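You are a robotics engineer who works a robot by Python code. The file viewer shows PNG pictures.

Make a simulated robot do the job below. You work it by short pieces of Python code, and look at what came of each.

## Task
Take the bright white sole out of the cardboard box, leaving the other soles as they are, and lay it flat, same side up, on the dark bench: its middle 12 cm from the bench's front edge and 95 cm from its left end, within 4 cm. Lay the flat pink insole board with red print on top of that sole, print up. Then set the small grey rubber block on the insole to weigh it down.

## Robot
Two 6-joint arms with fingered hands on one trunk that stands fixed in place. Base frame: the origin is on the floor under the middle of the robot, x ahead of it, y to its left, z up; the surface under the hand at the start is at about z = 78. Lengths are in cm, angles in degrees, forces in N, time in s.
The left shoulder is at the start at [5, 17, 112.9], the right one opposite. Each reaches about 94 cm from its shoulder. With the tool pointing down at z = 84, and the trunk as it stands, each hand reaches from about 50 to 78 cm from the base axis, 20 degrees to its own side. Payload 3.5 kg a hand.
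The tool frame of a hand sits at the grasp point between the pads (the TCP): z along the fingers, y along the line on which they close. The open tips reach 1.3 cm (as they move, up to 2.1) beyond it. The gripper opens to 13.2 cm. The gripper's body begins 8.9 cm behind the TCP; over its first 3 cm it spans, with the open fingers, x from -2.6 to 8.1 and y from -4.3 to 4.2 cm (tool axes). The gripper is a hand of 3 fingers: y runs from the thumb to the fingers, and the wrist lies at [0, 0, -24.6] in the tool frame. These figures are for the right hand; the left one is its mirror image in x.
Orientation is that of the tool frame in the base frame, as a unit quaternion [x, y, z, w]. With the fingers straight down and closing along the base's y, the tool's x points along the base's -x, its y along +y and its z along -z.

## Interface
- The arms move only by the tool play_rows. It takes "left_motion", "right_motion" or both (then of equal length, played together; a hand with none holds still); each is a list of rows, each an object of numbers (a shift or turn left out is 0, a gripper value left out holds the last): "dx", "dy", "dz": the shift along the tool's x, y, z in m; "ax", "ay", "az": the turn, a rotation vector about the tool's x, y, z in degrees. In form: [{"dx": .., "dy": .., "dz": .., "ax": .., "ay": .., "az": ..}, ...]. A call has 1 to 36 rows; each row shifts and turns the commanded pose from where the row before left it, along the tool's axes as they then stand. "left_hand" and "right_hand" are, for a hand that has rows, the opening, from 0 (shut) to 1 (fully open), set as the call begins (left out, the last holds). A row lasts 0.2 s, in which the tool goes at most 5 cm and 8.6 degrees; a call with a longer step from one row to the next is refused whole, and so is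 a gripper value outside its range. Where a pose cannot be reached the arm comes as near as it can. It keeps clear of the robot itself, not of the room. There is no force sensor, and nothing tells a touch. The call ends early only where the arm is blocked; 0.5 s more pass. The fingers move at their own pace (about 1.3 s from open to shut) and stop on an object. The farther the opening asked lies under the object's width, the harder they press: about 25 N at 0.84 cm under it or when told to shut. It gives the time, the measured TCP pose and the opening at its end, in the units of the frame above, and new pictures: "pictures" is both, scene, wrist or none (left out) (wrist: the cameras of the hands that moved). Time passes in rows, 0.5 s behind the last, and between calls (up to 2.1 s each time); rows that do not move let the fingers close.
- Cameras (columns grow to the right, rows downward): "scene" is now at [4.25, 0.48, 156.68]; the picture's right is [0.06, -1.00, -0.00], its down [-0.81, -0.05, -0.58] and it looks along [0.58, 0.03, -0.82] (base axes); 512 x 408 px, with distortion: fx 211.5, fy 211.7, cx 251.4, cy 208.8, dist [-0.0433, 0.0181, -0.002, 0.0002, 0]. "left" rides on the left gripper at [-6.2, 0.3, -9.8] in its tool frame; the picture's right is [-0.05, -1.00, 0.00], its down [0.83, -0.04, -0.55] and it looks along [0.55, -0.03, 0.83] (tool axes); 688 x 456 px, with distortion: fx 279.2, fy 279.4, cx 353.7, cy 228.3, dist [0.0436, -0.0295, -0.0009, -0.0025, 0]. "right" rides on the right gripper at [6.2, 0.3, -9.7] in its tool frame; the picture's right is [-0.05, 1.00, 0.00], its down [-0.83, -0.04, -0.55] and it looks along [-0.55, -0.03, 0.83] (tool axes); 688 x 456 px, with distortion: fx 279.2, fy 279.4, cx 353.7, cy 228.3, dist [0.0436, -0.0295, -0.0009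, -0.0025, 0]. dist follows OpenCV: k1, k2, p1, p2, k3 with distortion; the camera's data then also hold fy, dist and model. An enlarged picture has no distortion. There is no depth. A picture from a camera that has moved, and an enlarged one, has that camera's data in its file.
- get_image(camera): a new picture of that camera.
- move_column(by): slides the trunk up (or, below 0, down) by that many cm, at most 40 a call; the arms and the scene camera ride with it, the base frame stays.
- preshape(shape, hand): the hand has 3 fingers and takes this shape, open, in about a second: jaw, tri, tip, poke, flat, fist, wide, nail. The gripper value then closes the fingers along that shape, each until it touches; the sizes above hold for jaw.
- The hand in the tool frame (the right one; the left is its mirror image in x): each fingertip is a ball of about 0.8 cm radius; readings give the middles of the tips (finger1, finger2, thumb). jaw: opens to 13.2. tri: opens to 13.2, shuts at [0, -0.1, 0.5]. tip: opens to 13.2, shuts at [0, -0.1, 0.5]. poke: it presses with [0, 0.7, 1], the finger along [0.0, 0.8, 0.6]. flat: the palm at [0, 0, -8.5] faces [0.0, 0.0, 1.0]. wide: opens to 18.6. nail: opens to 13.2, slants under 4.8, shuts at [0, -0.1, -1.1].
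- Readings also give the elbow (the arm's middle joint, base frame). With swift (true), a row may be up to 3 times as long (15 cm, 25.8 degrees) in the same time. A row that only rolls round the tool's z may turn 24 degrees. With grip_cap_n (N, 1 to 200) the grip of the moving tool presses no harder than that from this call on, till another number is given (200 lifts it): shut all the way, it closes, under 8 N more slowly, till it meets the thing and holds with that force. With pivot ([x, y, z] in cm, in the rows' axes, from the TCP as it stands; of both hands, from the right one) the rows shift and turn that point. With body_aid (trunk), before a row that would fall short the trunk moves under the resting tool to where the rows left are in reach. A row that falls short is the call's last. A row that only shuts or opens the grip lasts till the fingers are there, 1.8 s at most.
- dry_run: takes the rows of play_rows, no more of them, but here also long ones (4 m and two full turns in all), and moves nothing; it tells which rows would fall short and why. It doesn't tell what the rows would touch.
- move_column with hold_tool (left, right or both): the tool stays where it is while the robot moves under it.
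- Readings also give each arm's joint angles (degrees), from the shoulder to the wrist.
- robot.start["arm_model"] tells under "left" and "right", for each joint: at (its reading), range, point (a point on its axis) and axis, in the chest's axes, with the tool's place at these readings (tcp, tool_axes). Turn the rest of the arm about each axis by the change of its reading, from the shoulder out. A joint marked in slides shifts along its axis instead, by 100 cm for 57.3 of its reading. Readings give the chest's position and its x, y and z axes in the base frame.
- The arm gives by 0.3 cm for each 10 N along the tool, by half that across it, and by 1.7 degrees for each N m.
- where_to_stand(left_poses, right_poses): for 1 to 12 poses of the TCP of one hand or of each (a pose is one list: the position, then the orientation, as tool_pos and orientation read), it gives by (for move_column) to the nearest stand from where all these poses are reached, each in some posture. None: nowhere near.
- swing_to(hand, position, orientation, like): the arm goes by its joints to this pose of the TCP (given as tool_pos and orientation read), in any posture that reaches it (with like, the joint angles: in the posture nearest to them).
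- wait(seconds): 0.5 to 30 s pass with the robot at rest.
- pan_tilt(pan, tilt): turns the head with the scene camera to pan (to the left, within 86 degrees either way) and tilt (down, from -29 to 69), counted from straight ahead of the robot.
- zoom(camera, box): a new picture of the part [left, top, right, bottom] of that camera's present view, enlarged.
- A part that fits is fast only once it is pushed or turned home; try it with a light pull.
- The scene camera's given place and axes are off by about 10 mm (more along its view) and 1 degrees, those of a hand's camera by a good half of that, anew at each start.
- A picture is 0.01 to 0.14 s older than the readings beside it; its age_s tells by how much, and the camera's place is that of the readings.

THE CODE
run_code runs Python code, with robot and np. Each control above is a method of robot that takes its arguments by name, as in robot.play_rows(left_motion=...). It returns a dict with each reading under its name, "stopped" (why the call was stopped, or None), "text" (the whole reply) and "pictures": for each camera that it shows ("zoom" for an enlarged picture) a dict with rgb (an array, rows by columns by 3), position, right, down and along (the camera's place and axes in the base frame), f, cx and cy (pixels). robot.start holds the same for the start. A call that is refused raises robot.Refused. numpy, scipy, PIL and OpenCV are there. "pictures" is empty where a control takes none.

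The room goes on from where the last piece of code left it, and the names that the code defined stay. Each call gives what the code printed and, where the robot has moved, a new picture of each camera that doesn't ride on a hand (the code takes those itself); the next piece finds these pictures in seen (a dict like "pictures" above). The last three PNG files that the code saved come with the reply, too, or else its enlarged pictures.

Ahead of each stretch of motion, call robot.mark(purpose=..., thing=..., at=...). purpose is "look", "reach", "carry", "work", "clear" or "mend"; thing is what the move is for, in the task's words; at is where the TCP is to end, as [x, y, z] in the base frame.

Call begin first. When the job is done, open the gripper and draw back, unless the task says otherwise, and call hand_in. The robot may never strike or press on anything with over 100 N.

Request:
begin()

```text
The code runs in /workdir/runs/start0.
clock: 0.0
left_tool_pos: [55.41, 20.0, 109.54]
left_orientation: [-0.001, 1.0, -0.001, -0.002]
left_opening: 13.22
left_shape: jaw
left_fingertips: [[-1.2, 7.37, 0.56], [1.18, 7.3, 0.49], [0.04, -7.49, 0.32]]
left_joint angles: [3.5, 113.0, 0.0, 7.3, 0.0, -113.0, 86.5]
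left_elbow: [46.35, 19.43, 130.35]
right_tool_pos: [57.33, -22.04, 113.06]
right_orientation: [0.0, 1.0, 0.001, 0.003]
right_opening: 13.18
right_shape: jaw
right_fingertips: [[1.22, 7.41, 0.52], [-1.24, 7.38, 0.45], [-0.02, -7.45, 0.37]]
right_joint angles: [5.5, 115.5, 0.0, 9.2, 0.1, -115.2, -95.4]
right_elbow: [48.12, -21.1, 133.62]
trunk travel left (down, up): [-61.4, 9.6]
chest position: [0.13, -0.04, 112.78]
chest axes: [[1.0, -0.0002, -0.0009], [0.0002, 1.0, 0.0], [0.0009, 0.0, 1.0]]
head pan, tilt: [3.4, 54.6]
at 0 s; pictures: scene
```

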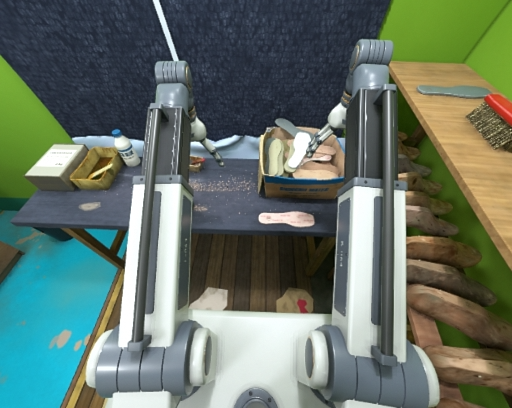

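```python
import numpy as np, cv2
from PIL import Image
print(robot.start.keys())
for k,v in robot.start.items():
    if k not in('pictures','text'): print(k,v)
sc=robot.start['pictures']['scene']
print({k:v for k,v in sc.items() if k!='rgb'})
L=robot.get_image(camera='left'); R=robot.get_image(camera='right')
print(L.keys())
pl=L['pictures']['left']; pr=R['pictures']['right']
print({k:v for k,v in pl.items() if k!='rgb'});print({k:v for k,v in pr.items() if k!='rgb'})
Image.fromarray(pl['rgb']).save('l0.png');Image.fromarray(pr['rgb']).save('r0.png')
z=robot.zoom(camera='scene',box=[230,100,370,240])['pictures']['zoom']
print({k:v for k,v in z.items() if k!='rgb'}, z['rgb'].shape)
Image.fromarray(z['rgb']).save('z0.png')
```

```text
dict_keys(['stopped', 'text', 'clock', 'left_tool_pos', 'left_orientation', 'left_opening', 'left_shape', 'left_fingertips', 'left_joint angles', 'left_elbow', 'right_tool_pos', 'right_orientation', 'right_opening', 'right_shape', 'right_fingertips', 'right_joint angles', 'right_elbow', 'trunk travel left (down, up)', 'chest position', 'chest axes', 'head pan, tilt', 'pictures', 'arm_model'])
stopped None
clock 0.0
left_tool_pos [55.41, 20.0, 109.54]
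left_orientation [-0.001, 1.0, -0.001, -0.002]
left_opening 13.22
left_shape jaw
left_fingertips [[-1.2, 7.37, 0.56], [1.18, 7.3, 0.49], [0.04, -7.49, 0.32]]
left_joint angles [3.5, 113.0, 0.0, 7.3, 0.0, -113.0, 86.5]
left_elbow [46.35, 19.43, 130.35]
right_tool_pos [57.33, -22.04, 113.06]
right_orientation [0.0, 1.0, 0.001, 0.003]
right_opening 13.18
right_shape jaw
right_fingertips [[1.22, 7.41, 0.52], [-1.24, 7.38, 0.45], [-0.02, -7.45, 0.37]]
right_joint angles [5.5, 115.5, 0.0, 9.2, 0.1, -115.2, -95.4]
right_elbow [48.12, -21.1, 133.62]
trunk travel left (down, up) [-61.4, 9.6]
chest position [0.13, -0.04, 112.78]
chest axes [[1.0, -0.0002, -0.0009], [0.0002, 1.0, 0.0], [0.0009, 0.0, 1.0]]
head pan, tilt [3.4, 54.6]
arm_model {'left': {'at': [3.46, 113.04, 0.0, 7.32, 0.0, -113.04, 86.53], 'range': [[-107.0, 107.0], [38.0, 138.0], [0.0, 0.0], [0.0, 16.0], [-164.0, 164.0], [-115.0, 115.0], [-172.0, 172.0]], 'point': [[4.91, 17.0, -12.92], [4.89, 17.0, 0.08], [32.44, 18.67, 11.85], [46.0, 19.49, 17.64], [46.0, 19.49, 17.64], [55.18, 20.05, 21.57], [55.19, 20.05, 15.07]], 'axis': [[-0.0009, 0.0, 1.0], [0.0604, -0.9982, 0.0001], [0.0, 0.0, 0.0], [0.9181, 0.0556, 0.3923], [-0.9181, -0.0556, -0.3923], [0.0604, -0.9982, 0.0001], [-0.0009, 0.0, 1.0]], 'slides': [False, False, False, True, False, False, False], 'tcp': [55.2, 20.05, -3.07], 'tool_axes': [[-1.0, 0.0002, -0.0009], [0.0002, 1.0, 0.0], [0.0009, 0.0, -1.0]]}, 'right': {'at': [5.51, 115.5, 0.0, 9.18, 0.09, -115.17, -95.43], 'range': [[-107.0, 107.0], [38.0, 138.0], [0.0, 0.0], [0.0, 16.0], [-164.0, 164.0], [-115.0, 115.0], [-172.0, 172.0]], 'point': [[4.91, -17.0, -12.92], [4.89, -17.0, 0.08], [31.83, -19.6, 13.02], [48.02, -21.16, 20.79], [48.02, -21.16, 20.79], [57.0, -22.02, 25.11], [57.04, -22.02, 18.61]], 'axis':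 [[0.0009, 0.0, -1.0], [-0.096, -0.9954, -0.0001], [0.0, 0.0, 0.0], [0.898, -0.0866, 0.4313], [0.898, -0.0866, 0.4313], [-0.0953, -0.9954, -0.0015], [0.0068, 0.0009, -1.0]], 'slides': [False, False, False, True, False, False, False], 'tcp': [57.16, -22.0, 0.47], 'tool_axes': [[-1.0, 0.0007, -0.0068], [0.0007, 1.0, 0.0009], [0.0068, 0.0009, -1.0]]}}
{'position': array([  4.25,   0.48, 156.68]), 'right': array([ 5.970e-02, -9.982e-01, -1.000e-04]), 'down': array([-0.8145, -0.0487, -0.5782]), 'along': array([ 0.5771,  0.0346, -0.8159]), 'f': 211.5, 'cx': 251.4, 'cy': 208.8, 'fy': 211.7, 'dist': array([-0.0433,  0.0181, -0.002 ,  0.0002,  0.    ]), 'model': 'radial', 'age_s': 0.095}
dict_keys(['stopped', 'text', 'taken', 'pictures'])
{'position': array([ 61.69,  20.29, 119.14]), 'right': array([ 5.140e-02, -9.987e-01, -6.000e-04]), 'down': array([-0.8307, -0.0431,  0.555 ]), 'along': array([-0.5543, -0.028 , -0.8318]), 'f': 279.2, 'cx': 353.7, 'cy': 228.3, 'fy': 279.4, 'dist': array([ 0.0436, -0.0295, -0.0009, -0.0025,  0.    ]), 'model': 'radial', 'age_s': 0.082}
{'position': array([ 51.06, -21.7 , 122.68]), 'right': array([0.0513, 0.9987, 0.0011]), 'down': array([ 0.829 , -0.0431,  0.5575]), 'along': array([ 0.5568, -0.0278, -0.8301]), 'f': 279.2, 'cx': 353.7, 'cy': 228.3, 'fy': 279.4, 'dist': array([ 0.0436, -0.0295, -0.0009, -0.0025,  0.    ]), 'model': 'radial', 'age_s': 0.1}
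{'position': array([  4.25,   0.48, 156.68]), 'right': array([ 5.970e-02, -9.982e-01, -1.000e-04]), 'down': array([-0.8145, -0.0487, -0.5782]), 'along': array([ 0.5771,  0.0346, -0.8159]), 'f': 609.7, 'cx': 113.1, 'cy': 318.0, 'age_s': 0.095} (410, 512, 3)
at 0 s; pictures: l0.png, r0.png, z0.png
```

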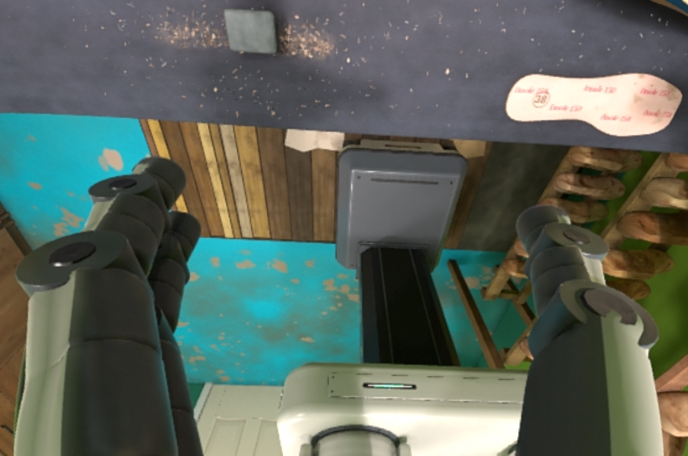

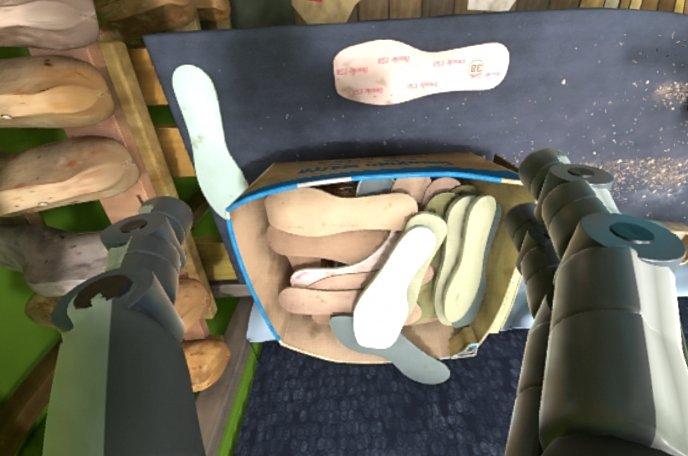

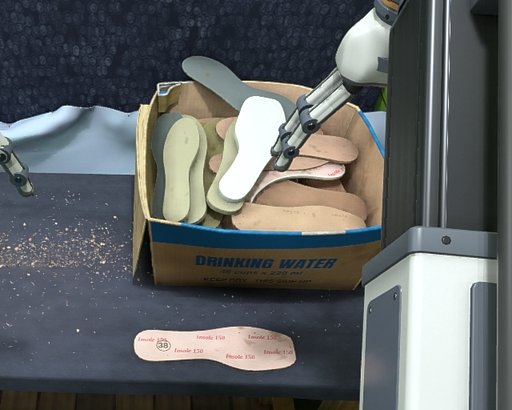

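```python
def Z(cam,box,name=None):
    z=robot.zoom(camera=cam,box=box)['pictures']['zoom']
    if name: Image.fromarray(z['rgb']).save(name)
    return z
def ray(p,u,v):
    fy=p.get('fy',p['f'])
    if 'dist' in p and p['dist'] is not None:
        K=np.array([[p['f'],0,p['cx']],[0,fy,p['cy']],[0,0,1]])
        x,y=cv2.undistortPointsIter(np.array([[[u,v]]],float),K,np.array(p['dist']),None,None,(3,100,1e-9))[0,0]
    else:
        x=(u-p['cx'])/p['f'];y=(v-p['cy'])/fy
    d=np.array(p['along'])+x*np.array(p['right'])+y*np.array(p['down'])
    return np.array(p['position'],float),d/np.linalg.norm(d)
def onz(p,u,v,z):
    o,d=ray(p,u,v); return o+d*(z-o[2])/d[2]
def tri(*obs):
    A=np.zeros((3,3));b=np.zeros(3);rs=[]
    for p,u,v in obs:
        o,d=ray(p,u,v);M=np.eye(3)-np.outer(d,d);A+=M;b+=M@o;rs.append((o,M))
    X=np.linalg.solve(A,b)
    return X.round(2),[round(float(np.linalg.norm(M@(X-o))),2) for o,M in rs]
def proj(p,X):
    X=np.atleast_2d(np.array(X,float))-np.array(p['position'])
    c=np.stack([X@np.array(p['right']),X@np.array(p['down']),X@np.array(p['along'])],1)
    K=np.array([[p['f'],0,p['cx']],[0,p.get('fy',p['f']),p['cy']],[0,0,1]])
    d=np.array(p['dist']) if 'dist' in p else np.zeros(5)
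    return cv2.projectPoints(c,np.zeros(3),np.zeros(3),K,d)[0][:,0]
zs1=Z('scene',[260,115,340,179],'zs1.png')
zr1=Z('right',[300,180,520,400],'zr1.png')
zl1=Z('left',[190,0,320,86],'zl1.png')
for z in (zs1,zr1,zl1): print({k:v for k,v in z.items() if k!='rgb'}, z['rgb'].shape)
```

```text
{'position': array([  4.25,   0.48, 156.68]), 'right': array([ 5.970e-02, -9.982e-01, -1.000e-04]), 'down': array([-0.8145, -0.0487, -0.5782]), 'along': array([ 0.5771,  0.0346, -0.8159]), 'f': 1334.0, 'cx': -53.9, 'cy': 597.0, 'age_s': 0.095} (410, 512, 3)
{'position': array([ 51.06, -21.7 , 122.68]), 'right': array([0.0513, 0.9987, 0.0011]), 'down': array([ 0.829 , -0.0431,  0.5575]), 'along': array([ 0.5568, -0.0278, -0.8301]), 'f': 579.5, 'cx': 228.0, 'cy': 99.7, 'age_s': 0.1} (452, 688, 3)
{'position': array([ 61.69,  20.29, 119.14]), 'right': array([ 5.140e-02, -9.987e-01, -6.000e-04]), 'down': array([-0.8307, -0.0431,  0.555 ]), 'along': array([-0.5543, -0.028 , -0.8318]), 'f': 1493.7, 'cx': 860.1, 'cy': 1198.0, 'age_s': 0.082} (452, 688, 3)
at 0 s; pictures: zs1.png, zr1.png, zl1.png
```

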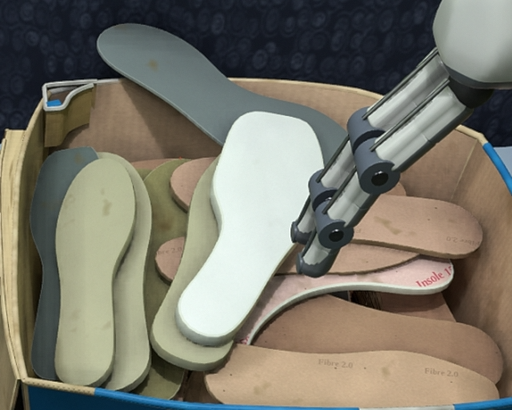

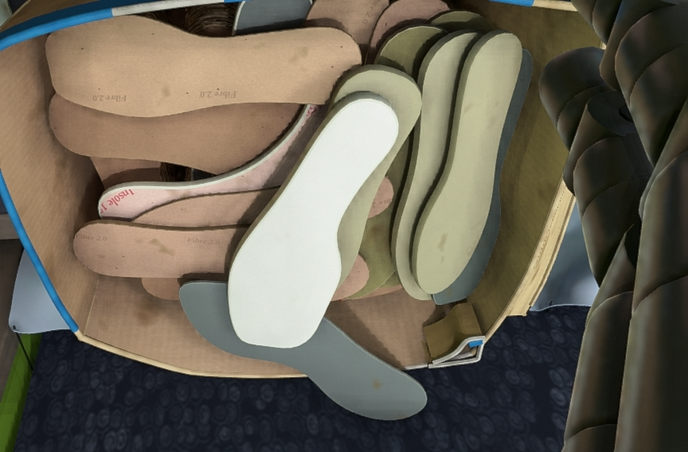

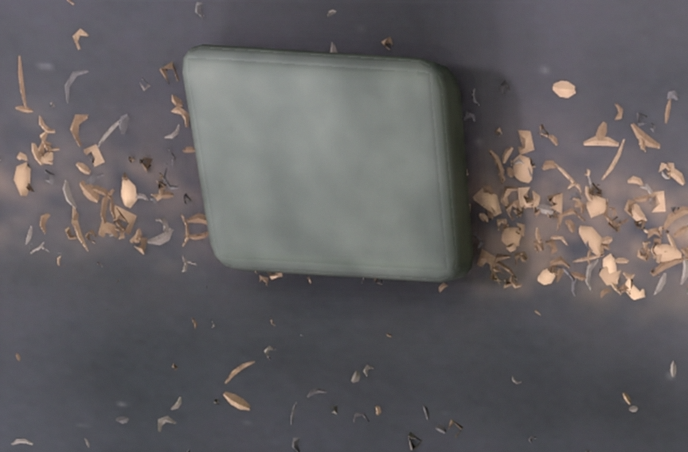

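```python
zs2=Z('scene',[0,130,140,242],'zs2.png')
zs3=Z('scene',[245,190,330,258],'zs3.png')
zr2=Z('right',[320,0,530,138],'zr2.png')
```

```text
at 0 s; pictures: zs2.png, zs3.png, zr2.png
```

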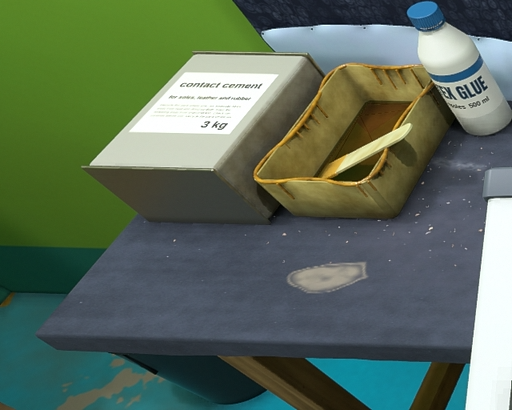

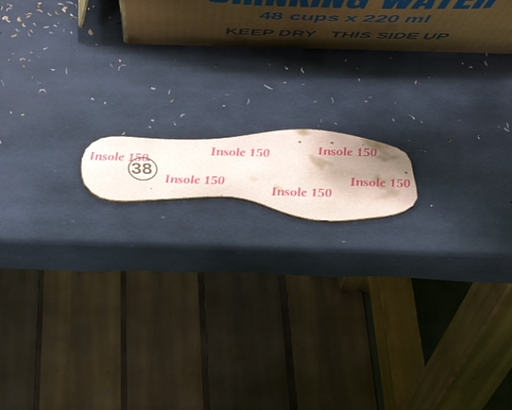

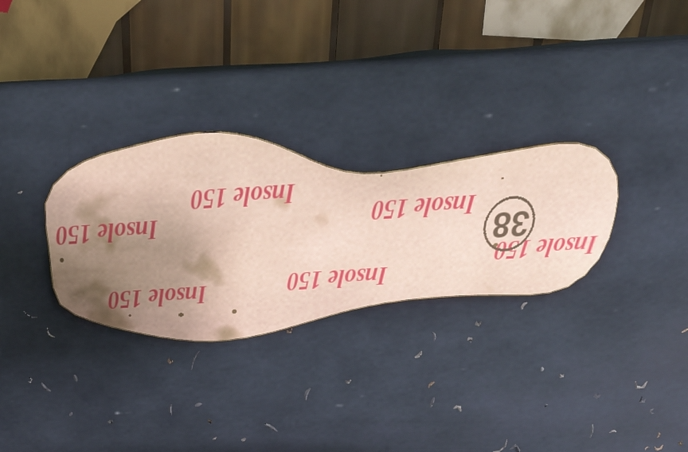

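```python
zl2=Z('left',[490,40,688,170],'zl2.png')
zs4=Z('scene',[170,140,290,236],'zs4.png')
zr3=Z('right',[120,0,380,260],'zr3.png')
```

```text
at 0 s; pictures: zl2.png, zs4.png, zr3.png
```

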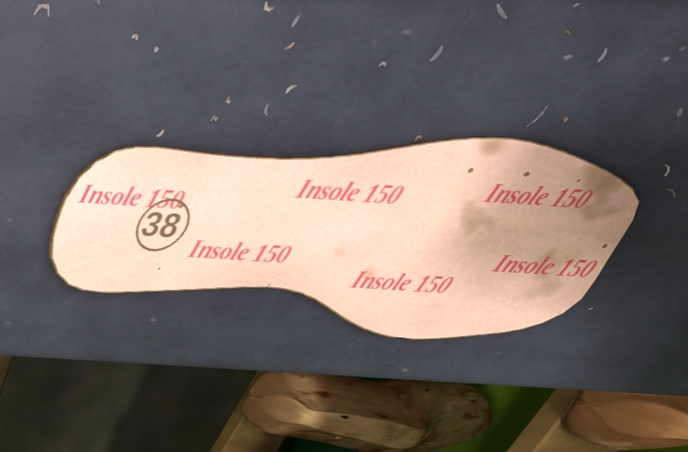

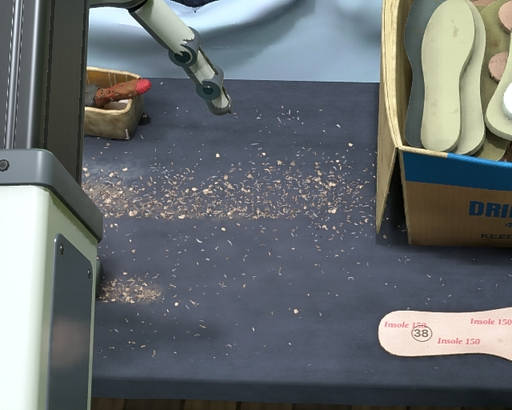

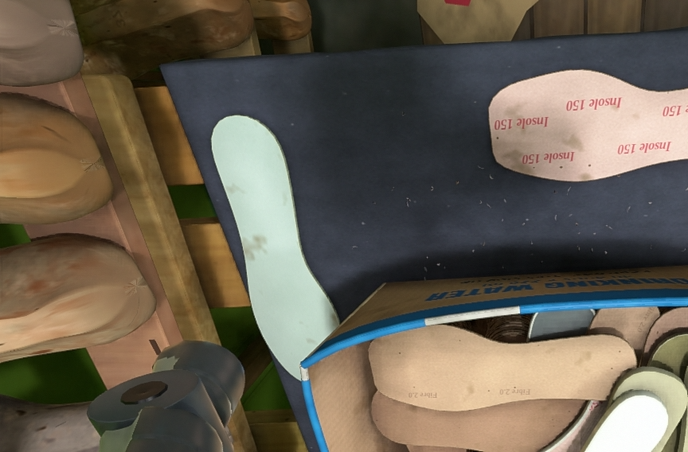

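```python
pts={'38':[(zs3,142.5,169),(zr2,509.5,223),(zl2,162.5,224)],
 'dotA':[(zs3,299,141.5),(zr2,234,311.5),(zl2,470.5,170.5)],
 'dotB':[(zs3,332,145),(zr2,181,315),(zl2,527,174)],
 'dotC':[(zs3,408,174),(zr2,62,260),(zl2,605,246)],
}
for k,o in pts.items():
    print(k,'all',tri(*o),'LR',tri(*o[1:]),'SR',tri(*o[:2]),'SL',tri(o[0],o[2]))
    print('   on78',[onz(*q,78.2).round(2) for q in o])
print('left corner',onz(zs2,37,335,78), 'left edge',onz(zs2,137,215,78),'front',onz(zs2,470,347,78))
print('front scene',onz(zs3,0,244,78),onz(zs3,512,262,78))
print('front right cam',onz(zr3,161,65,78),onz(zr3,688,31,78),onz(zr2,0,82,78),onz(zr2,688,37,78), 'right edge',onz(zr3,300,420,78))
print('front left cam',onz(pl,0,113,78),onz(pl,300,128,78),onz(zl2,0,356,78),onz(zl2,688,395,78))
print('block', [onz(zl1,u,v,80).round(1) for u,v in [(184,47),(440,60),(457,281),(213,268)]])
print('sole toe',tri((zs1,273,113),(zr1,270,348)))
print('sole heel',tri((zs1,203,338),(zr1,378,97)))
```

```text
38 all (array([55.73, -4.77, 77.72]), [0.61, 0.37, 0.78]) LR (array([55.82, -5.08, 78.03]), [0.5, 0.5]) SR (array([55.57, -4.43, 77.17]), [0.25, 0.25]) SL (array([55.94, -4.73, 77.72]), [0.67, 0.67])
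   on78 [array([55.1 , -4.18, 78.2 ]), array([55.32, -5.03, 78.2 ]), array([56.33, -5.09, 78.2 ])]
dotA all (array([ 58.52, -16.37,  78.14]), [0.51, 0.4, 0.61]) LR (array([ 58.56, -16.64,  78.27]), [0.43, 0.43]) SR (array([ 58.4 , -16.21,  77.69]), [0.32, 0.32]) SL (array([ 58.69, -16.21,  78.27]), [0.52, 0.52])
   on78 [array([ 58.25, -15.85,  78.2 ]), array([ 58.14, -16.55,  78.2 ]), array([ 58.96, -16.84,  78.2 ])]
dotB all (array([ 58.49, -18.78,  78.08]), [0.5, 0.32, 0.63]) LR (array([ 58.56, -18.98,  78.32]), [0.42, 0.42]) SR (array([ 58.39, -18.64,  77.55]), [0.24, 0.24]) SL (array([ 58.66, -18.71,  78.12]), [0.54, 0.54])
   on78 [array([ 58.08, -18.29,  78.2 ]), array([ 58.16, -18.89,  78.2 ]), array([ 58.96, -19.24,  78.2 ])]
dotC all (array([ 56.05, -23.96,  78.19]), [0.3, 0.32, 0.51]) LR (array([ 56.1 , -24.06,  78.35]), [0.39, 0.39]) SR (array([ 55.8 , -23.84,  78.14]), [0.16, 0.16]) SL (array([ 56.25, -23.99,  78.11]), [0.38, 0.38])
   on78 [array([ 55.83, -23.68,  78.2 ]), array([ 55.73, -23.98,  78.2 ]), array([ 56.46, -24.35,  78.2 ])]
left corner [ 45.89022776 110.86391667  78.        ] left edge [ 65.36510679 111.32880113  78.        ] front [47.40362225 56.76320984 78.        ]
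front scene [48.29419818  5.83320562 78.        ] [ 49.00148051 -30.2439616   78.        ]
front right cam [ 49.57778301 -48.90981097  78.        ] [49.53824154 -9.53970385 78.        ] [ 49.40489778 -25.92189826  78.        ] [49.36212981  0.73204256 78.        ] right edge [ 82.91129188 -48.58215208  78.        ]
front left cam [51.03218299 69.24663415 78.        ] [50.96437095 27.38533273 78.        ] [50.44275755 -0.10588947 78.        ] [ 50.30916068 -33.0167392   78.        ]
block [array([63.6, 34.5, 80. ]), array([63.7, 29.2, 80. ]), array([59.7, 29.2, 80. ]), array([59.7, 34.6, 80. ])]
sole toe (array([100.16, -20.31,  91.07]), [0.07, 0.07])
sole heel (array([ 71.86, -13.14,  92.59]), [0.32, 0.32])
at 0 s; pictures: none, as the robot has not moved
```

```python
zs5=Z('scene',[268,126,326,176],'zs5.png')
zr5=Z('right',[340,200,480,360],'zr5.png')
zr6=Z('right',[370,200,470,280],'zr6.png')
```

```text
at 0 s; pictures: zs5.png, zr5.png, zr6.png
```

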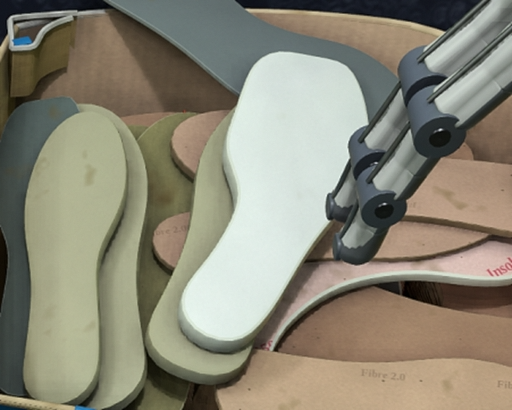

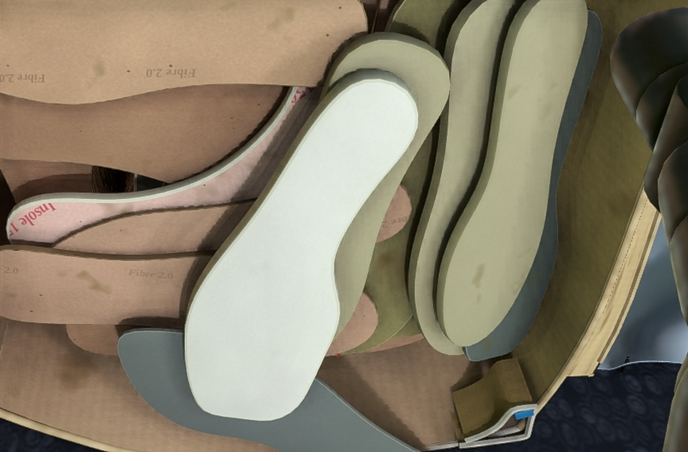

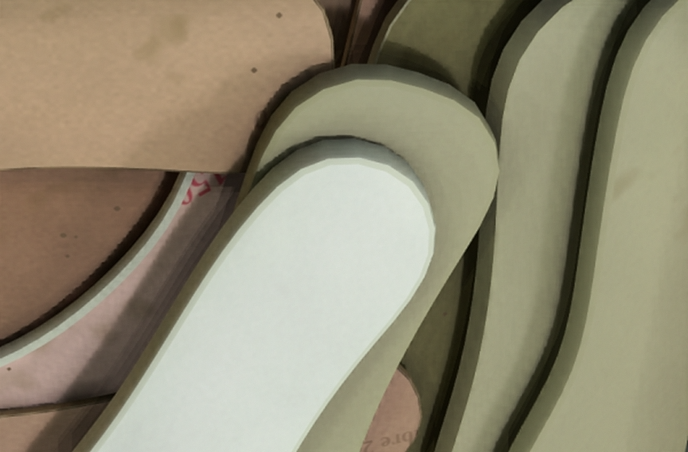

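```python
from scipy.spatial.transform import Rotation as Rot
def contour(p,maskf,seed):
    m=maskf(p['rgb'].astype(int)).astype(np.uint8)
    m=cv2.morphologyEx(m,cv2.MORPH_CLOSE,np.ones((3,3),np.uint8))
    cs,_=cv2.findContours(m,cv2.RETR_EXTERNAL,cv2.CHAIN_APPROX_NONE)
    for c in cs:
        if cv2.pointPolygonTest(c,seed,False)>0: return c[:,0].astype(float)
def widths(P,step=1.0):
    P=P[:,:2]; m=cv2.moments(P.astype(np.float32)); c=np.array([m['m10'],m['m01']])/m['m00']
    a=0.5*np.arctan2(2*m['mu11'],m['mu20']-m['mu02']); u=np.array([np.cos(a),np.sin(a)]); v=np.array([-u[1],u[0]])
    s=(P-c)@u;t=(P-c)@v
    print('centroid',c.round(2),'angle',np.degrees(a).round(1),'s',s.min().round(2),s.max().round(2))
    for k in np.arange(np.ceil(s.min()),s.max(),step):
        i=abs(s-k)<0.12
        if i.sum()>1: print('  ',k,t[i].min().round(2),t[i].max().round(2),'w',(t[i].max()-t[i].min()).round(2),'mid',(c+u*k+v*(t[i].max()+t[i].min())/2).round(2))
ci=contour(zr2,lambda a:(a[...,0]>115)&(a[...,0]>a[...,2]+5),(330,240))
Pi=np.array([onz(zr2,u,v,78.2) for u,v in ci]); widths(Pi)
def Rt(yaw,tilt=0,roll=0):
    # tool down, yaw about base z, tilt: fingers lean toward local +x
    return Rot.from_euler('z',yaw,degrees=True)*Rot.from_euler('y',-tilt,degrees=True)*Rot.from_euler('x',roll,degrees=True)*Rot.from_quat([0,1,0,0])
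for x in (76,78,80,82,84):
    for t in (0,5,10,15,20,25,30):
        r=robot.where_to_stand(right_poses=[[x,-16,93]+list(Rt(-15,t).as_quat())])
        if r.get('by') is not None: print(x,t,r['text']);break
```

```text
centroid [ 55.42 -13.38] angle 89.5 s -11.18 12.73
   -11.0 -1.76 2.15 w 3.91 mid [ 55.12 -24.38]
   -10.0 -2.65 2.95 w 5.6 mid [ 55.18 -23.38]
   -9.0 -2.97 3.33 w 6.3 mid [ 55.16 -22.38]
   -8.0 -3.26 3.52 w 6.79 mid [ 55.22 -21.38]
   -7.0 -3.51 3.68 w 7.2 mid [ 55.27 -20.38]
   -6.0 -3.72 3.85 w 7.57 mid [ 55.3  -19.38]
   -5.0 -3.85 3.94 w 7.79 mid [ 55.33 -18.38]
   -4.0 -3.92 3.93 w 7.85 mid [ 55.38 -17.38]
   -3.0 -3.88 3.8 w 7.68 mid [ 55.44 -16.38]
   -2.0 -3.76 3.55 w 7.31 mid [ 55.51 -15.38]
   -1.0 -3.59 3.17 w 6.76 mid [ 55.62 -14.38]
   0.0 -3.35 2.79 w 6.13 mid [ 55.71 -13.38]
   1.0 -3.1 2.43 w 5.54 mid [ 55.77 -12.38]
   2.0 -2.9 2.25 w 5.15 mid [ 55.77 -11.38]
   3.0 -2.74 2.27 w 5.02 mid [ 55.69 -10.38]
   4.0 -2.63 2.37 w 5.0 mid [55.59 -9.38]
   5.0 -2.55 2.5 w 5.05 mid [55.5  -8.38]
   6.0 -2.55 2.6 w 5.15 mid [55.46 -7.38]
   7.0 -2.51 2.7 w 5.21 mid [55.4  -6.38]
   8.0 -2.55 2.82 w 5.38 mid [55.37 -5.38]
   9.0 -2.6 2.92 w 5.52 mid [55.35 -4.38]
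   10.0 -2.6 2.98 w 5.58 mid [55.33 -3.38]
   11.0 -2.48 2.84 w 5.32 mid [55.35 -2.38]
   12.0 -2.01 2.35 w 4.36 mid [55.37 -1.38]
76 15 by: 0.0
78 20 by: 0.0
80 25 by: 0.0
82 30 by: 0.0
at 0 s; pictures: scene
```

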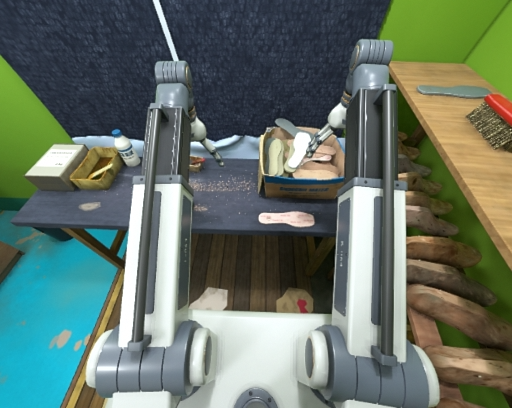

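```python
from scipy.spatial.transform import Slerp
S={k:v for k,v in robot.start.items()}
def pose(h): return np.array(S[h+'_tool_pos'],float),Rot.from_quat(S[h+'_orientation'])
def rows_from(p0,R0,seq):
    rows=[]
    for p,R in seq:
        d=R0.inv().apply(np.array(p)-p0)/100; a=(R0.inv()*R).as_rotvec(degrees=True)
        rows.append(dict(dx=float(d[0]),dy=float(d[1]),dz=float(d[2]),ax=float(a[0]),ay=float(a[1]),az=float(a[2])))
        p0=np.array(p,float);R0=R
    return rows
p0,R0=pose('right')
for x in (74,76,78,80,82,84):
    for t in (0,4,8,12,16,20,24,28):
        r=robot.dry_run(right_motion=rows_from(p0,R0,[([x,-16,94],Rt(-15,t))]))
        txt=r['text']
        if t==0 and x==74: print(r)
        if 'short' not in txt or 'no row' in txt.lower(): print(x,t,txt);break
```

```text
{'stopped': None, 'text': 'every row is in reach\nright fingertips at the last pose, as now bent (base frame): [[74.7, -8.5, 93.6], [77.0, -9.2, 93.6], [72.0, -23.2, 93.8]]', 'every row is in reach': '', 'right fingertips at the last pose, as now bent (base frame)': [[74.7, -8.5, 93.6], [77.0, -9.2, 93.6], [72.0, -23.2, 93.8]], 'pictures': {}}
74 0 every row is in reach
right fingertips at the last pose, as now bent (base frame): [[74.7, -8.5, 93.6], [77.0, -9.2, 93.6], [72.0, -23.2, 93.8]]
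76 4 every row is in reach
right fingertips at the last pose, as now bent (base frame): [[76.7, -8.6, 93.6], [79.1, -9.2, 93.7], [74.0, -23.3, 93.8]]
78 8 every row is in reach
right fingertips at the last pose, as now bent (base frame): [[78.8, -8.6, 93.5], [81.1, -9.2, 93.8], [76.1, -23.3, 93.8]]
80 16 every row is in reach
right fingertips at the last pose, as now bent (base frame): [[80.9, -8.6, 93.3], [83.1, -9.2, 94.0], [78.1, -23.3, 93.8]]
82 20 every row is in reach
right fingertips at the last pose, as now bent (base frame): [[82.9, -8.6, 93.3], [85.1, -9.2, 94.1], [80.1, -23.3, 93.8]]
84 24 every row is in reach
right fingertips at the last pose, as now bent (base frame): [[85.0, -8.6, 93.2], [87.1, -9.2, 94.2], [82.2, -23.3, 93.8]]
at 0 s; pictures: scene
```

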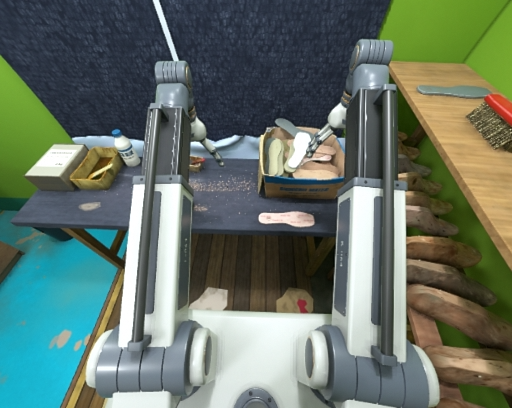

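```python
CMD={'left':pose('left'),'right':pose('right')}
LOG=[]
def interp(p0,R0,wps,step=3.5,astep=7.5,ease=True):
    # smooth polyline through waypoints (pos,Rot)
    P=[np.array(p0,float)]+[np.array(w[0],float) for w in wps]; Rs=[R0]+[w[1] for w in wps]
    T=[0]
    for i in range(1,len(P)):
        T.append(T[-1]+max(np.linalg.norm(P[i]-P[i-1])/step,np.degrees((Rs[i-1].inv()*Rs[i]).magnitude())/astep,1e-3))
    T=np.array(T); sl=Slerp(T,Rot.concatenate(Rs))
    n=int(np.ceil(T[-1]))
    if ease and n>=3:
        w=np.array([0.55]+[1]*(n-1)+[0.45])
    else: w=np.ones(n)
    ts=np.cumsum(w)/w.sum()*T[-1]; ts[-1]=T[-1]
    P=np.array(P)
    return [(np.array([np.interp(t,T,P[:,k]) for k in range(3)]),sl(t)) for t in ts]
def upd(r):
    for k,v in r.items():
        if k not in('pictures','text'): S[k]=v
def show(h):
    p,R=pose(h); cp,cR=CMD[h]
    print(h,'pos',p,'err',(p-cp).round(2),'rot err',(R*cR.inv()).as_rotvec(degrees=True).round(2),'open',S[h+'_opening'],'tips',S[h+'_fingertips'],'joints',S[h+'_joint angles'],'stopped',S['stopped'],'chest',S['chest position'])
def plan(h,wps,**kw):
    p0,R0=CMD[h]; seq=interp(p0,R0,wps,**kw); return rows_from(p0,R0,seq),seq
def go(h,wps,grip=None,step=3.5,astep=7.5,ease=True,dry=False,**kw):
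    rows,seq=plan(h,wps,step=step,astep=astep,ease=ease)
    d=robot.dry_run(**{h+'_motion':rows})
    if dry or 'every row is in reach' not in d['text']:
        print(len(rows),d['text']); return None
    a={h+'_motion':rows}
    if grip is not None: a[h+'_hand']=grip
    r=robot.play_rows(**a,**kw); upd(r); CMD[h]=seq[-1]; LOG.append(r); show(h)
    if r['stopped']: print(r['text'])
    return r
def pic(cam,name=None):
    p=robot.get_image(camera=cam)['pictures'][cam]
    if name: Image.fromarray(p['rgb']).save(name)
    return p
# more reference views from the start pose
zrA=Z('right',[250,160,400,260]); zrB=Z('right',[320,280,470,390]); zrC=Z('right',[400,170,530,330]); zrD=Z('right',[255,235,400,335])
P0=pose('right')
robot.mark(purpose='reach',thing='bright white sole',at=[79,-15,94])
r=go('right',[([69,-15,106],Rt(-15,6))],grip=0.7)
P1=pose('right')
pr1=pic('right','r1.png')
```

```text
right pos [ 68.94 -15.04 106.13] err [-0.06 -0.04  0.13] rot err [-0.    0.1  -0.08] open 9.07 tips [[1.12, 5.38, 0.52], [-1.19, 5.35, 0.49], [0.04, -5.53, 0.43]] joints [-2.5, 106.2, 0.0, 12.6, -1.8, -100.5, -72.9] stopped None chest [0.14, -0.03, 112.78]
at 2 s; pictures: scene, r1.png
```

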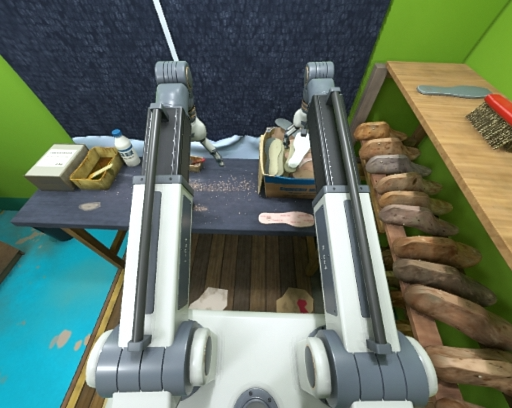

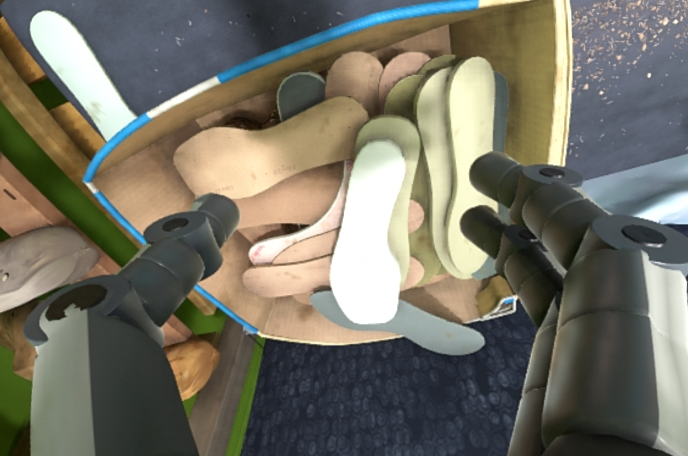

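```python
z1a=Z('right',[290,100,460,340],'z1a.png')
z1b=Z('right',[320,100,450,200],'z1b.png')
z1c=Z('right',[300,220,490,360],'z1c.png')
z1d=Z('right',[165,90,375,230]); z1e=Z('right',[400,50,520,290]); z1f=Z('right',[230,190,390,310])
```

```text
at 2 s; pictures: z1a.png, z1b.png, z1c.png
```

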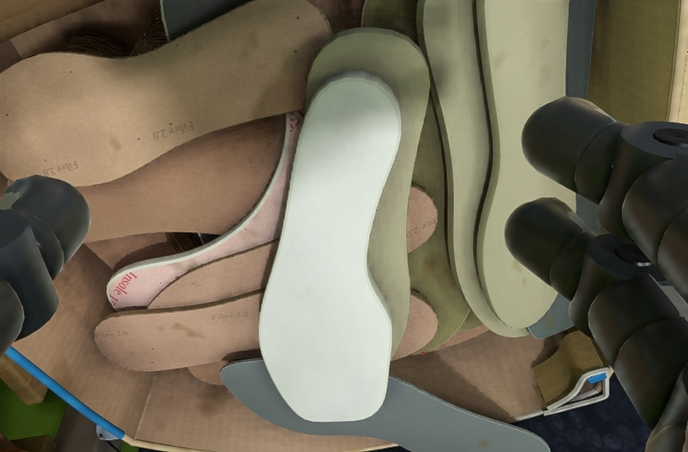

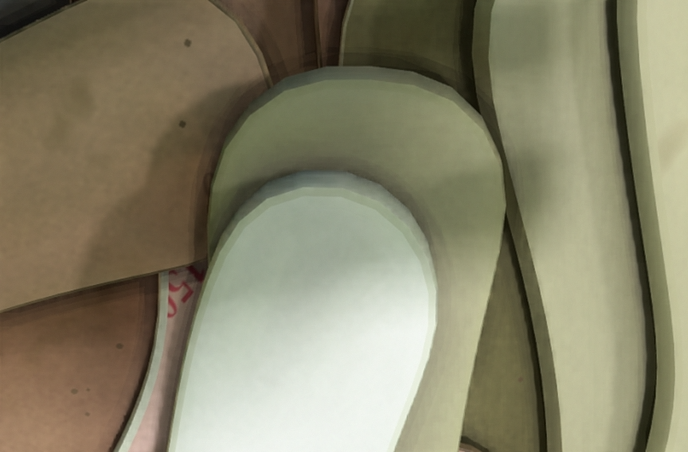

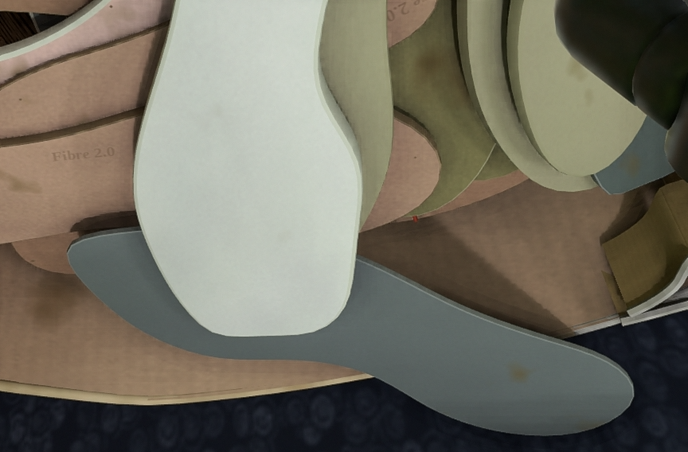

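```python
from scipy.optimize import least_squares
from scipy.spatial import cKDTree
print('dots',tri((zr6,279,15),(z1b,187.5,43)),tri((zr6,254,70),(z1b,182,124)),'grey spot',tri((zr1,377,384),(z1c,519,374)), 'khaki spot',tri((zr5,478,275),(z1c,577,70)))
print(zr5['rgb'][250,290],zr5['rgb'][100,380],zr5['rgb'][75,370],zr5['rgb'][200,375],z1a['rgb'][250,320],z1a['rgb'][85,355],z1a['rgb'][100,355],z1a['rgb'][200,395],z1a['rgb'][400,340])
def rays(p,c):
    x=(c[:,0]-p['cx'])/p['f'];y=(c[:,1]-p['cy'])/p['f']
    return np.array(p['position']),np.array(p['along'])+x[:,None]*np.array(p['right'])+y[:,None]*np.array(p['down'])
def onplane(p,c,pl_,x0=(84,-16)):
    o,d=rays(p,c); n=np.array([-pl_[1],-pl_[2],1]); q=np.array([x0[0],x0[1],pl_[0]])
    return o+d*(((q-o)@n)/(d@n))[:,None]
cA=contour(zr5,lambda a:(a[...,2]>170),(290,250)); cB=contour(z1a,lambda a:(a[...,2]>138)&(a[...,2]>a[...,0]-12),(320,250))
im=z1a['rgb'].copy(); im[cB[:,1].astype(int),cB[:,0].astype(int)]=(255,0,0); Image.fromarray(im).save('o1.png')
im=zr5['rgb'].copy(); im[cA[:,1].astype(int),cA[:,0].astype(int)]=(255,0,0); Image.fromarray(im).save('o0.png')
def dens(P,k=4):
    t=np.arange(0,len(P)-1,1/k); return np.stack([np.interp(t,np.arange(len(P)),P[:,i]) for i in range(P.shape[1])],1)
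def res(x):
    A=onplane(zr5,cA,x);B=onplane(z1a,cB,x)
    return cKDTree(dens(A)).query(B)[0]
f=least_squares(res,[93,0,0],loss='soft_l1',f_scale=0.1); print(f.x,np.degrees(np.arctan(f.x[1:])),np.sqrt(np.mean(f.fun**2)))
PB=onplane(z1a,cB,f.x); widths(PB)
```

```text
dots (array([ 69.39, -15.3 ,  89.81]), [0.01, 0.01]) (array([ 70.74, -15.86,  90.04]), [0.02, 0.02]) grey spot (array([ 99.23, -11.44,  95.33]), [0.08, 0.08]) khaki spot (array([85.05, -7.41, 92.74]), [0.23, 0.23])
[220 226 217] [230 236 226] [110 114 101] [159 157 127] [218 224 214] [139 149 130] [136 146 128] [161 160 129] [210 217 208]
[94.20664797  0.16519505  0.12400254] [9.38026393 7.06873862] 0.37993788762712494
centroid [ 84.2 -18.4] angle -19.2 s -12.72 9.88
   -12.0 1.01 2.52 w 1.51 mid [ 73.45 -12.78]
   -11.0 -1.08 2.72 w 3.8 mid [ 74.09 -14.  ]
   -10.0 -1.77 2.64 w 4.41 mid [ 74.91 -14.69]
   -9.0 -1.9 2.43 w 4.32 mid [ 75.79 -15.18]
   -8.0 -2.13 2.2 w 4.33 mid [ 76.66 -15.73]
   -7.0 -2.28 2.04 w 4.31 mid [ 77.55 -16.21]
   -6.0 -2.43 1.89 w 4.31 mid [ 78.45 -16.68]
   -5.0 -2.53 1.78 w 4.31 mid [ 79.36 -17.11]
   -4.0 -2.75 1.81 w 4.56 mid [ 80.27 -17.53]
   -3.0 -2.97 1.95 w 4.92 mid [ 81.2 -17.9]
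   -2.0 -3.21 2.36 w 5.57 mid [ 82.17 -18.14]
   -1.0 -3.45 2.9 w 6.35 mid [ 83.17 -18.33]
   0.0 -3.7 3.44 w 7.15 mid [ 84.16 -18.52]
   1.0 -3.85 3.66 w 7.51 mid [ 85.12 -18.82]
   2.0 -3.93 3.71 w 7.64 mid [ 86.05 -19.16]
   3.0 -3.95 3.76 w 7.71 mid [ 87.   -19.48]
   4.0 -3.98 3.81 w 7.78 mid [ 87.95 -19.8 ]
   5.0 -3.74 3.91 w 7.65 mid [ 88.95 -19.97]
   6.0 -3.43 3.9 w 7.33 mid [ 89.94 -20.16]
   7.0 -3.05 3.8 w 6.85 mid [ 90.94 -20.35]
   8.0 -2.59 3.45 w 6.04 mid [ 91.9  -20.63]
   9.0 -2.04 2.62 w 4.66 mid [ 92.79 -21.1 ]
at 2 s; pictures: o1.png, o0.png
```

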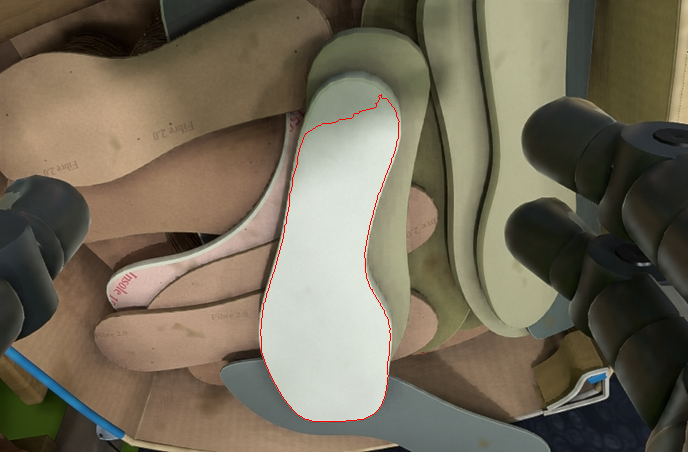

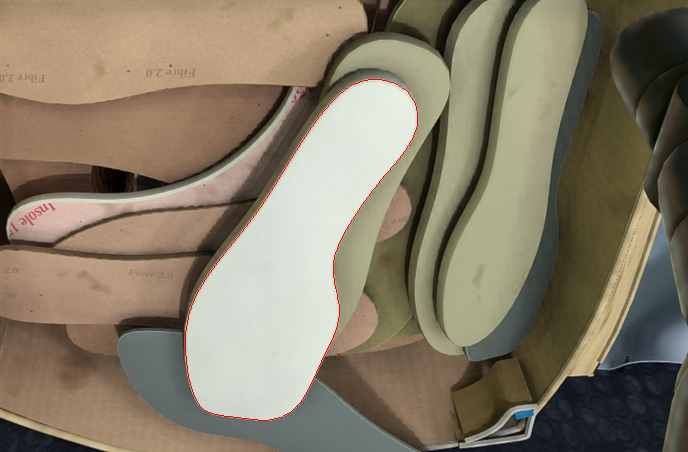

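```python
def enh(p,name,box=None,scale=1,lo=None,hi=None):
    a=p['rgb'].astype(float)
    if box: a=a[box[1]:box[3],box[0]:box[2]]
    lo=np.percentile(a,1) if lo is None else lo; hi=np.percentile(a,99) if hi is None else hi
    a=np.clip((a-lo)/(hi-lo),0,1)*255
    Image.fromarray(cv2.resize(a.astype(np.uint8),None,fx=scale,fy=scale,interpolation=cv2.INTER_CUBIC)).save(name)
enh(z1b,'e1.png',[150,130,500,452],2,60,200)
enh(zr6,'e0.png',[60,100,460,452],2,60,220)
heelB=np.array([(200,300),(215,255),(235,218),(270,195),(300,186),(345,187),(385,203),(415,230),(433,270),(437,310)],float)
cB2=cB[cB[:,1]>145]
def res(x):
    A=onplane(zr5,cA,x);B=np.vstack([onplane(z1a,cB2[::4],x),onplane(z1b,dens(heelB,3),x)])
    return cKDTree(dens(A)).query(B)[0]
f=least_squares(res,[94,0.1,0.1],loss='soft_l1',f_scale=0.1); print(f.x,np.degrees(np.arctan(f.x[1:])),np.sqrt(np.mean(f.fun**2)))
PA=onplane(zr5,cA,f.x); widths(PA); solepl=f.x
```

```text
[94.13425016  0.14572972  0.10176861] [8.29133185 5.81090629] 0.07415256779449951
centroid [ 83.68 -18.22] angle -19.4 s -12.87 10.44
   -12.0 -1.01 2.31 w 3.32 mid [ 72.58 -13.62]
   -11.0 -1.47 2.71 w 4.18 mid [ 73.51 -13.99]
   -10.0 -1.74 2.71 w 4.44 mid [ 74.41 -14.44]
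   -9.0 -1.94 2.56 w 4.49 mid [ 75.29 -14.94]
   -8.0 -2.1 2.31 w 4.42 mid [ 76.17 -15.47]
   -7.0 -2.25 2.11 w 4.36 mid [ 77.05 -15.96]
   -6.0 -2.37 1.97 w 4.34 mid [ 77.95 -16.42]
   -5.0 -2.51 1.85 w 4.36 mid [ 78.85 -16.88]
   -4.0 -2.69 1.79 w 4.48 mid [ 79.76 -17.32]
   -3.0 -2.91 1.85 w 4.76 mid [ 80.67 -17.73]
   -2.0 -3.18 2.12 w 5.3 mid [ 81.62 -18.06]
   -1.0 -3.41 2.62 w 6.02 mid [ 82.6  -18.26]
   0.0 -3.64 3.24 w 6.88 mid [ 83.61 -18.41]
   1.0 -3.85 3.56 w 7.41 mid [ 84.58 -18.69]
   2.0 -3.99 3.72 w 7.7 mid [ 85.52 -19.01]
   3.0 -4.03 3.75 w 7.78 mid [ 86.46 -19.35]
   4.0 -3.97 3.76 w 7.74 mid [ 87.42 -19.65]
   5.0 -3.82 3.83 w 7.65 mid [ 88.4  -19.88]
   6.0 -3.55 3.84 w 7.39 mid [ 89.39 -20.08]
   7.0 -3.21 3.82 w 7.03 mid [ 90.38 -20.26]
   8.0 -2.85 3.68 w 6.53 mid [ 91.36 -20.49]
   9.0 -2.31 3.21 w 5.52 mid [ 92.32 -20.78]
   10.0 -1.65 1.76 w 3.41 mid [ 93.13 -21.49]
at 2 s; pictures: e1.png, e0.png
```

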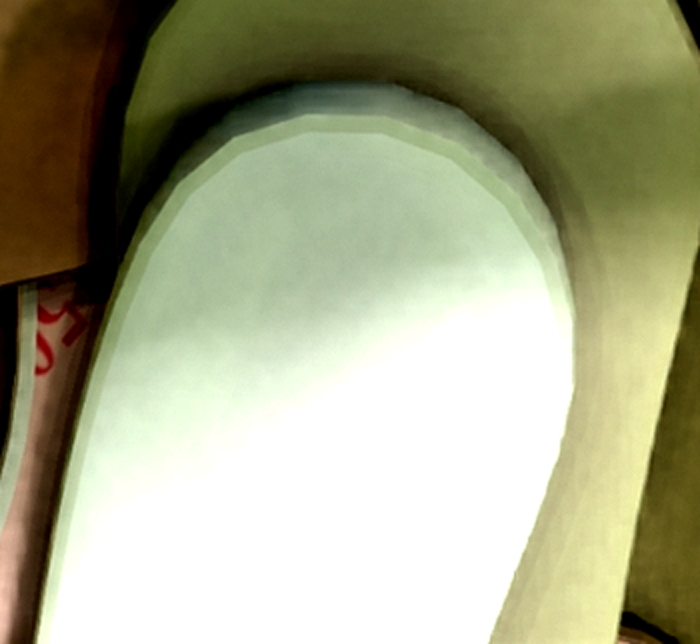

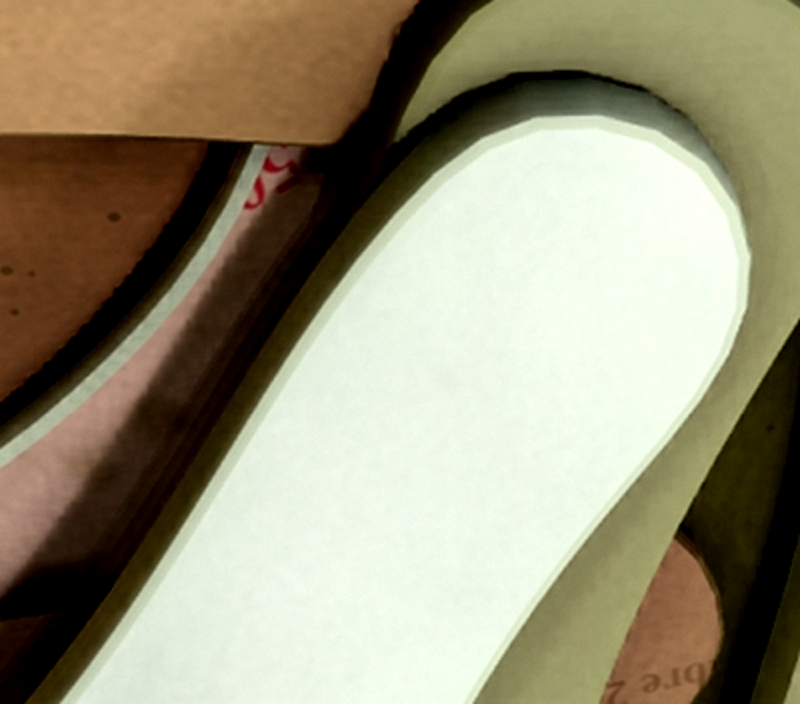

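```python
def corr(p,rv,dt=(0,0,0)):
    q=dict(p); R=Rot.from_rotvec(rv,degrees=True)
    for k in('right','down','along'): q[k]=R.apply(p[k])
    q['position']=np.array(p['position'])+dt
    return q
cS=contour(zs5,lambda a:(a[...,2]>205),(280,180))
cS=cS[~((cS[:,0]>315)&(cS[:,1]>120)&(cS[:,1]<235))]
sp=[((zs1,153,65),[(zr1,377,384),(z1c,519,374)]),((zs5,383,375),[(zr5,170,74),(z1a,173,131)])]
def res2(x):
    pl_=x[:3]; 
    A=onplane(zr5,cA,pl_);B=np.vstack([onplane(z1a,cB2[::4],pl_),onplane(z1b,dens(heelB,3),pl_)])
    C=onplane(corr(zs5,x[3:6],x[6:9]),cS[::4],pl_)
    T=cKDTree(dens(A)); r=[T.query(B)[0],T.query(C)[0],x[3:6]*0.1,x[6:9]*0.1]
    for s,o in sp:
        X=tri(*o)[0]; oo,d=ray(corr(s[0],x[3:6],x[6:9]),s[1],s[2]); r.append(0.5*np.cross(d,X-oo))
    return np.concatenate(r)
f2=least_squares(res2,list(solepl)+[0]*6,loss='soft_l1',f_scale=0.1); print(f2.x.round(3),np.sqrt(np.mean(f2.fun**2)),f2.fun[-6:].round(2))
# thickness at heel
pl_=f2.x[:3]; n=np.array([-pl_[1],-pl_[2],1]); n/=np.linalg.norm(n)
top=onplane(zr5,cA,pl_)
for th in (0.6,0.8,1.0,1.2):
    q=proj(zr6,top-n*th); q2=proj(z1b,top-n*th); q3=proj(corr(zs5,f2.x[3:6],f2.x[6:9]),top-n*th)
    print(th,q[:,1].min().round(1),q2[:,1].min().round(1),q3[:,1].max().round(1))
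print(proj(zr6,top)[:,1].min(),proj(z1b,top)[:,1].min())
im=cv2.resize(zr5['rgb'],None,fx=2,fy=2,interpolation=cv2.INTER_CUBIC); im=np.clip(255*(im/255.)**0.6,0,255).astype(np.uint8)
for u,v in proj(zr5,top[::6]-n*0.9): cv2.circle(im,(int(2*u+.5),int(2*v+.5)),1,(255,0,0),-1)
Image.fromarray(im[40:880,330:930]).save('o0.png')
im=cv2.resize(zs5['rgb'],None,fx=2,fy=2,interpolation=cv2.INTER_CUBIC)
for u,v in proj(corr(zs5,f2.x[3:6],f2.x[6:9]),top[::6]-n*0.9): cv2.circle(im,(int(2*u+.5),int(2*v+.5)),1,(255,0,0),-1)
Image.fromarray(im[60:820,250:800]).save('o1.png')
```

```text
[94.126  0.142  0.1   -0.173 -0.475 -1.523 -1.369  1.512 -0.347] 0.061466812828410614 [-0.01  0.03 -0.02 -0.01 -0.16  0.06]
0.6 146.2 175.0 346.2
0.8 142.5 171.9 348.5
1.0 138.9 168.9 350.8
1.2 135.3 165.9 353.1
157.45332954983962 184.49576043552406
at 2 s; pictures: o0.png, o1.png
```

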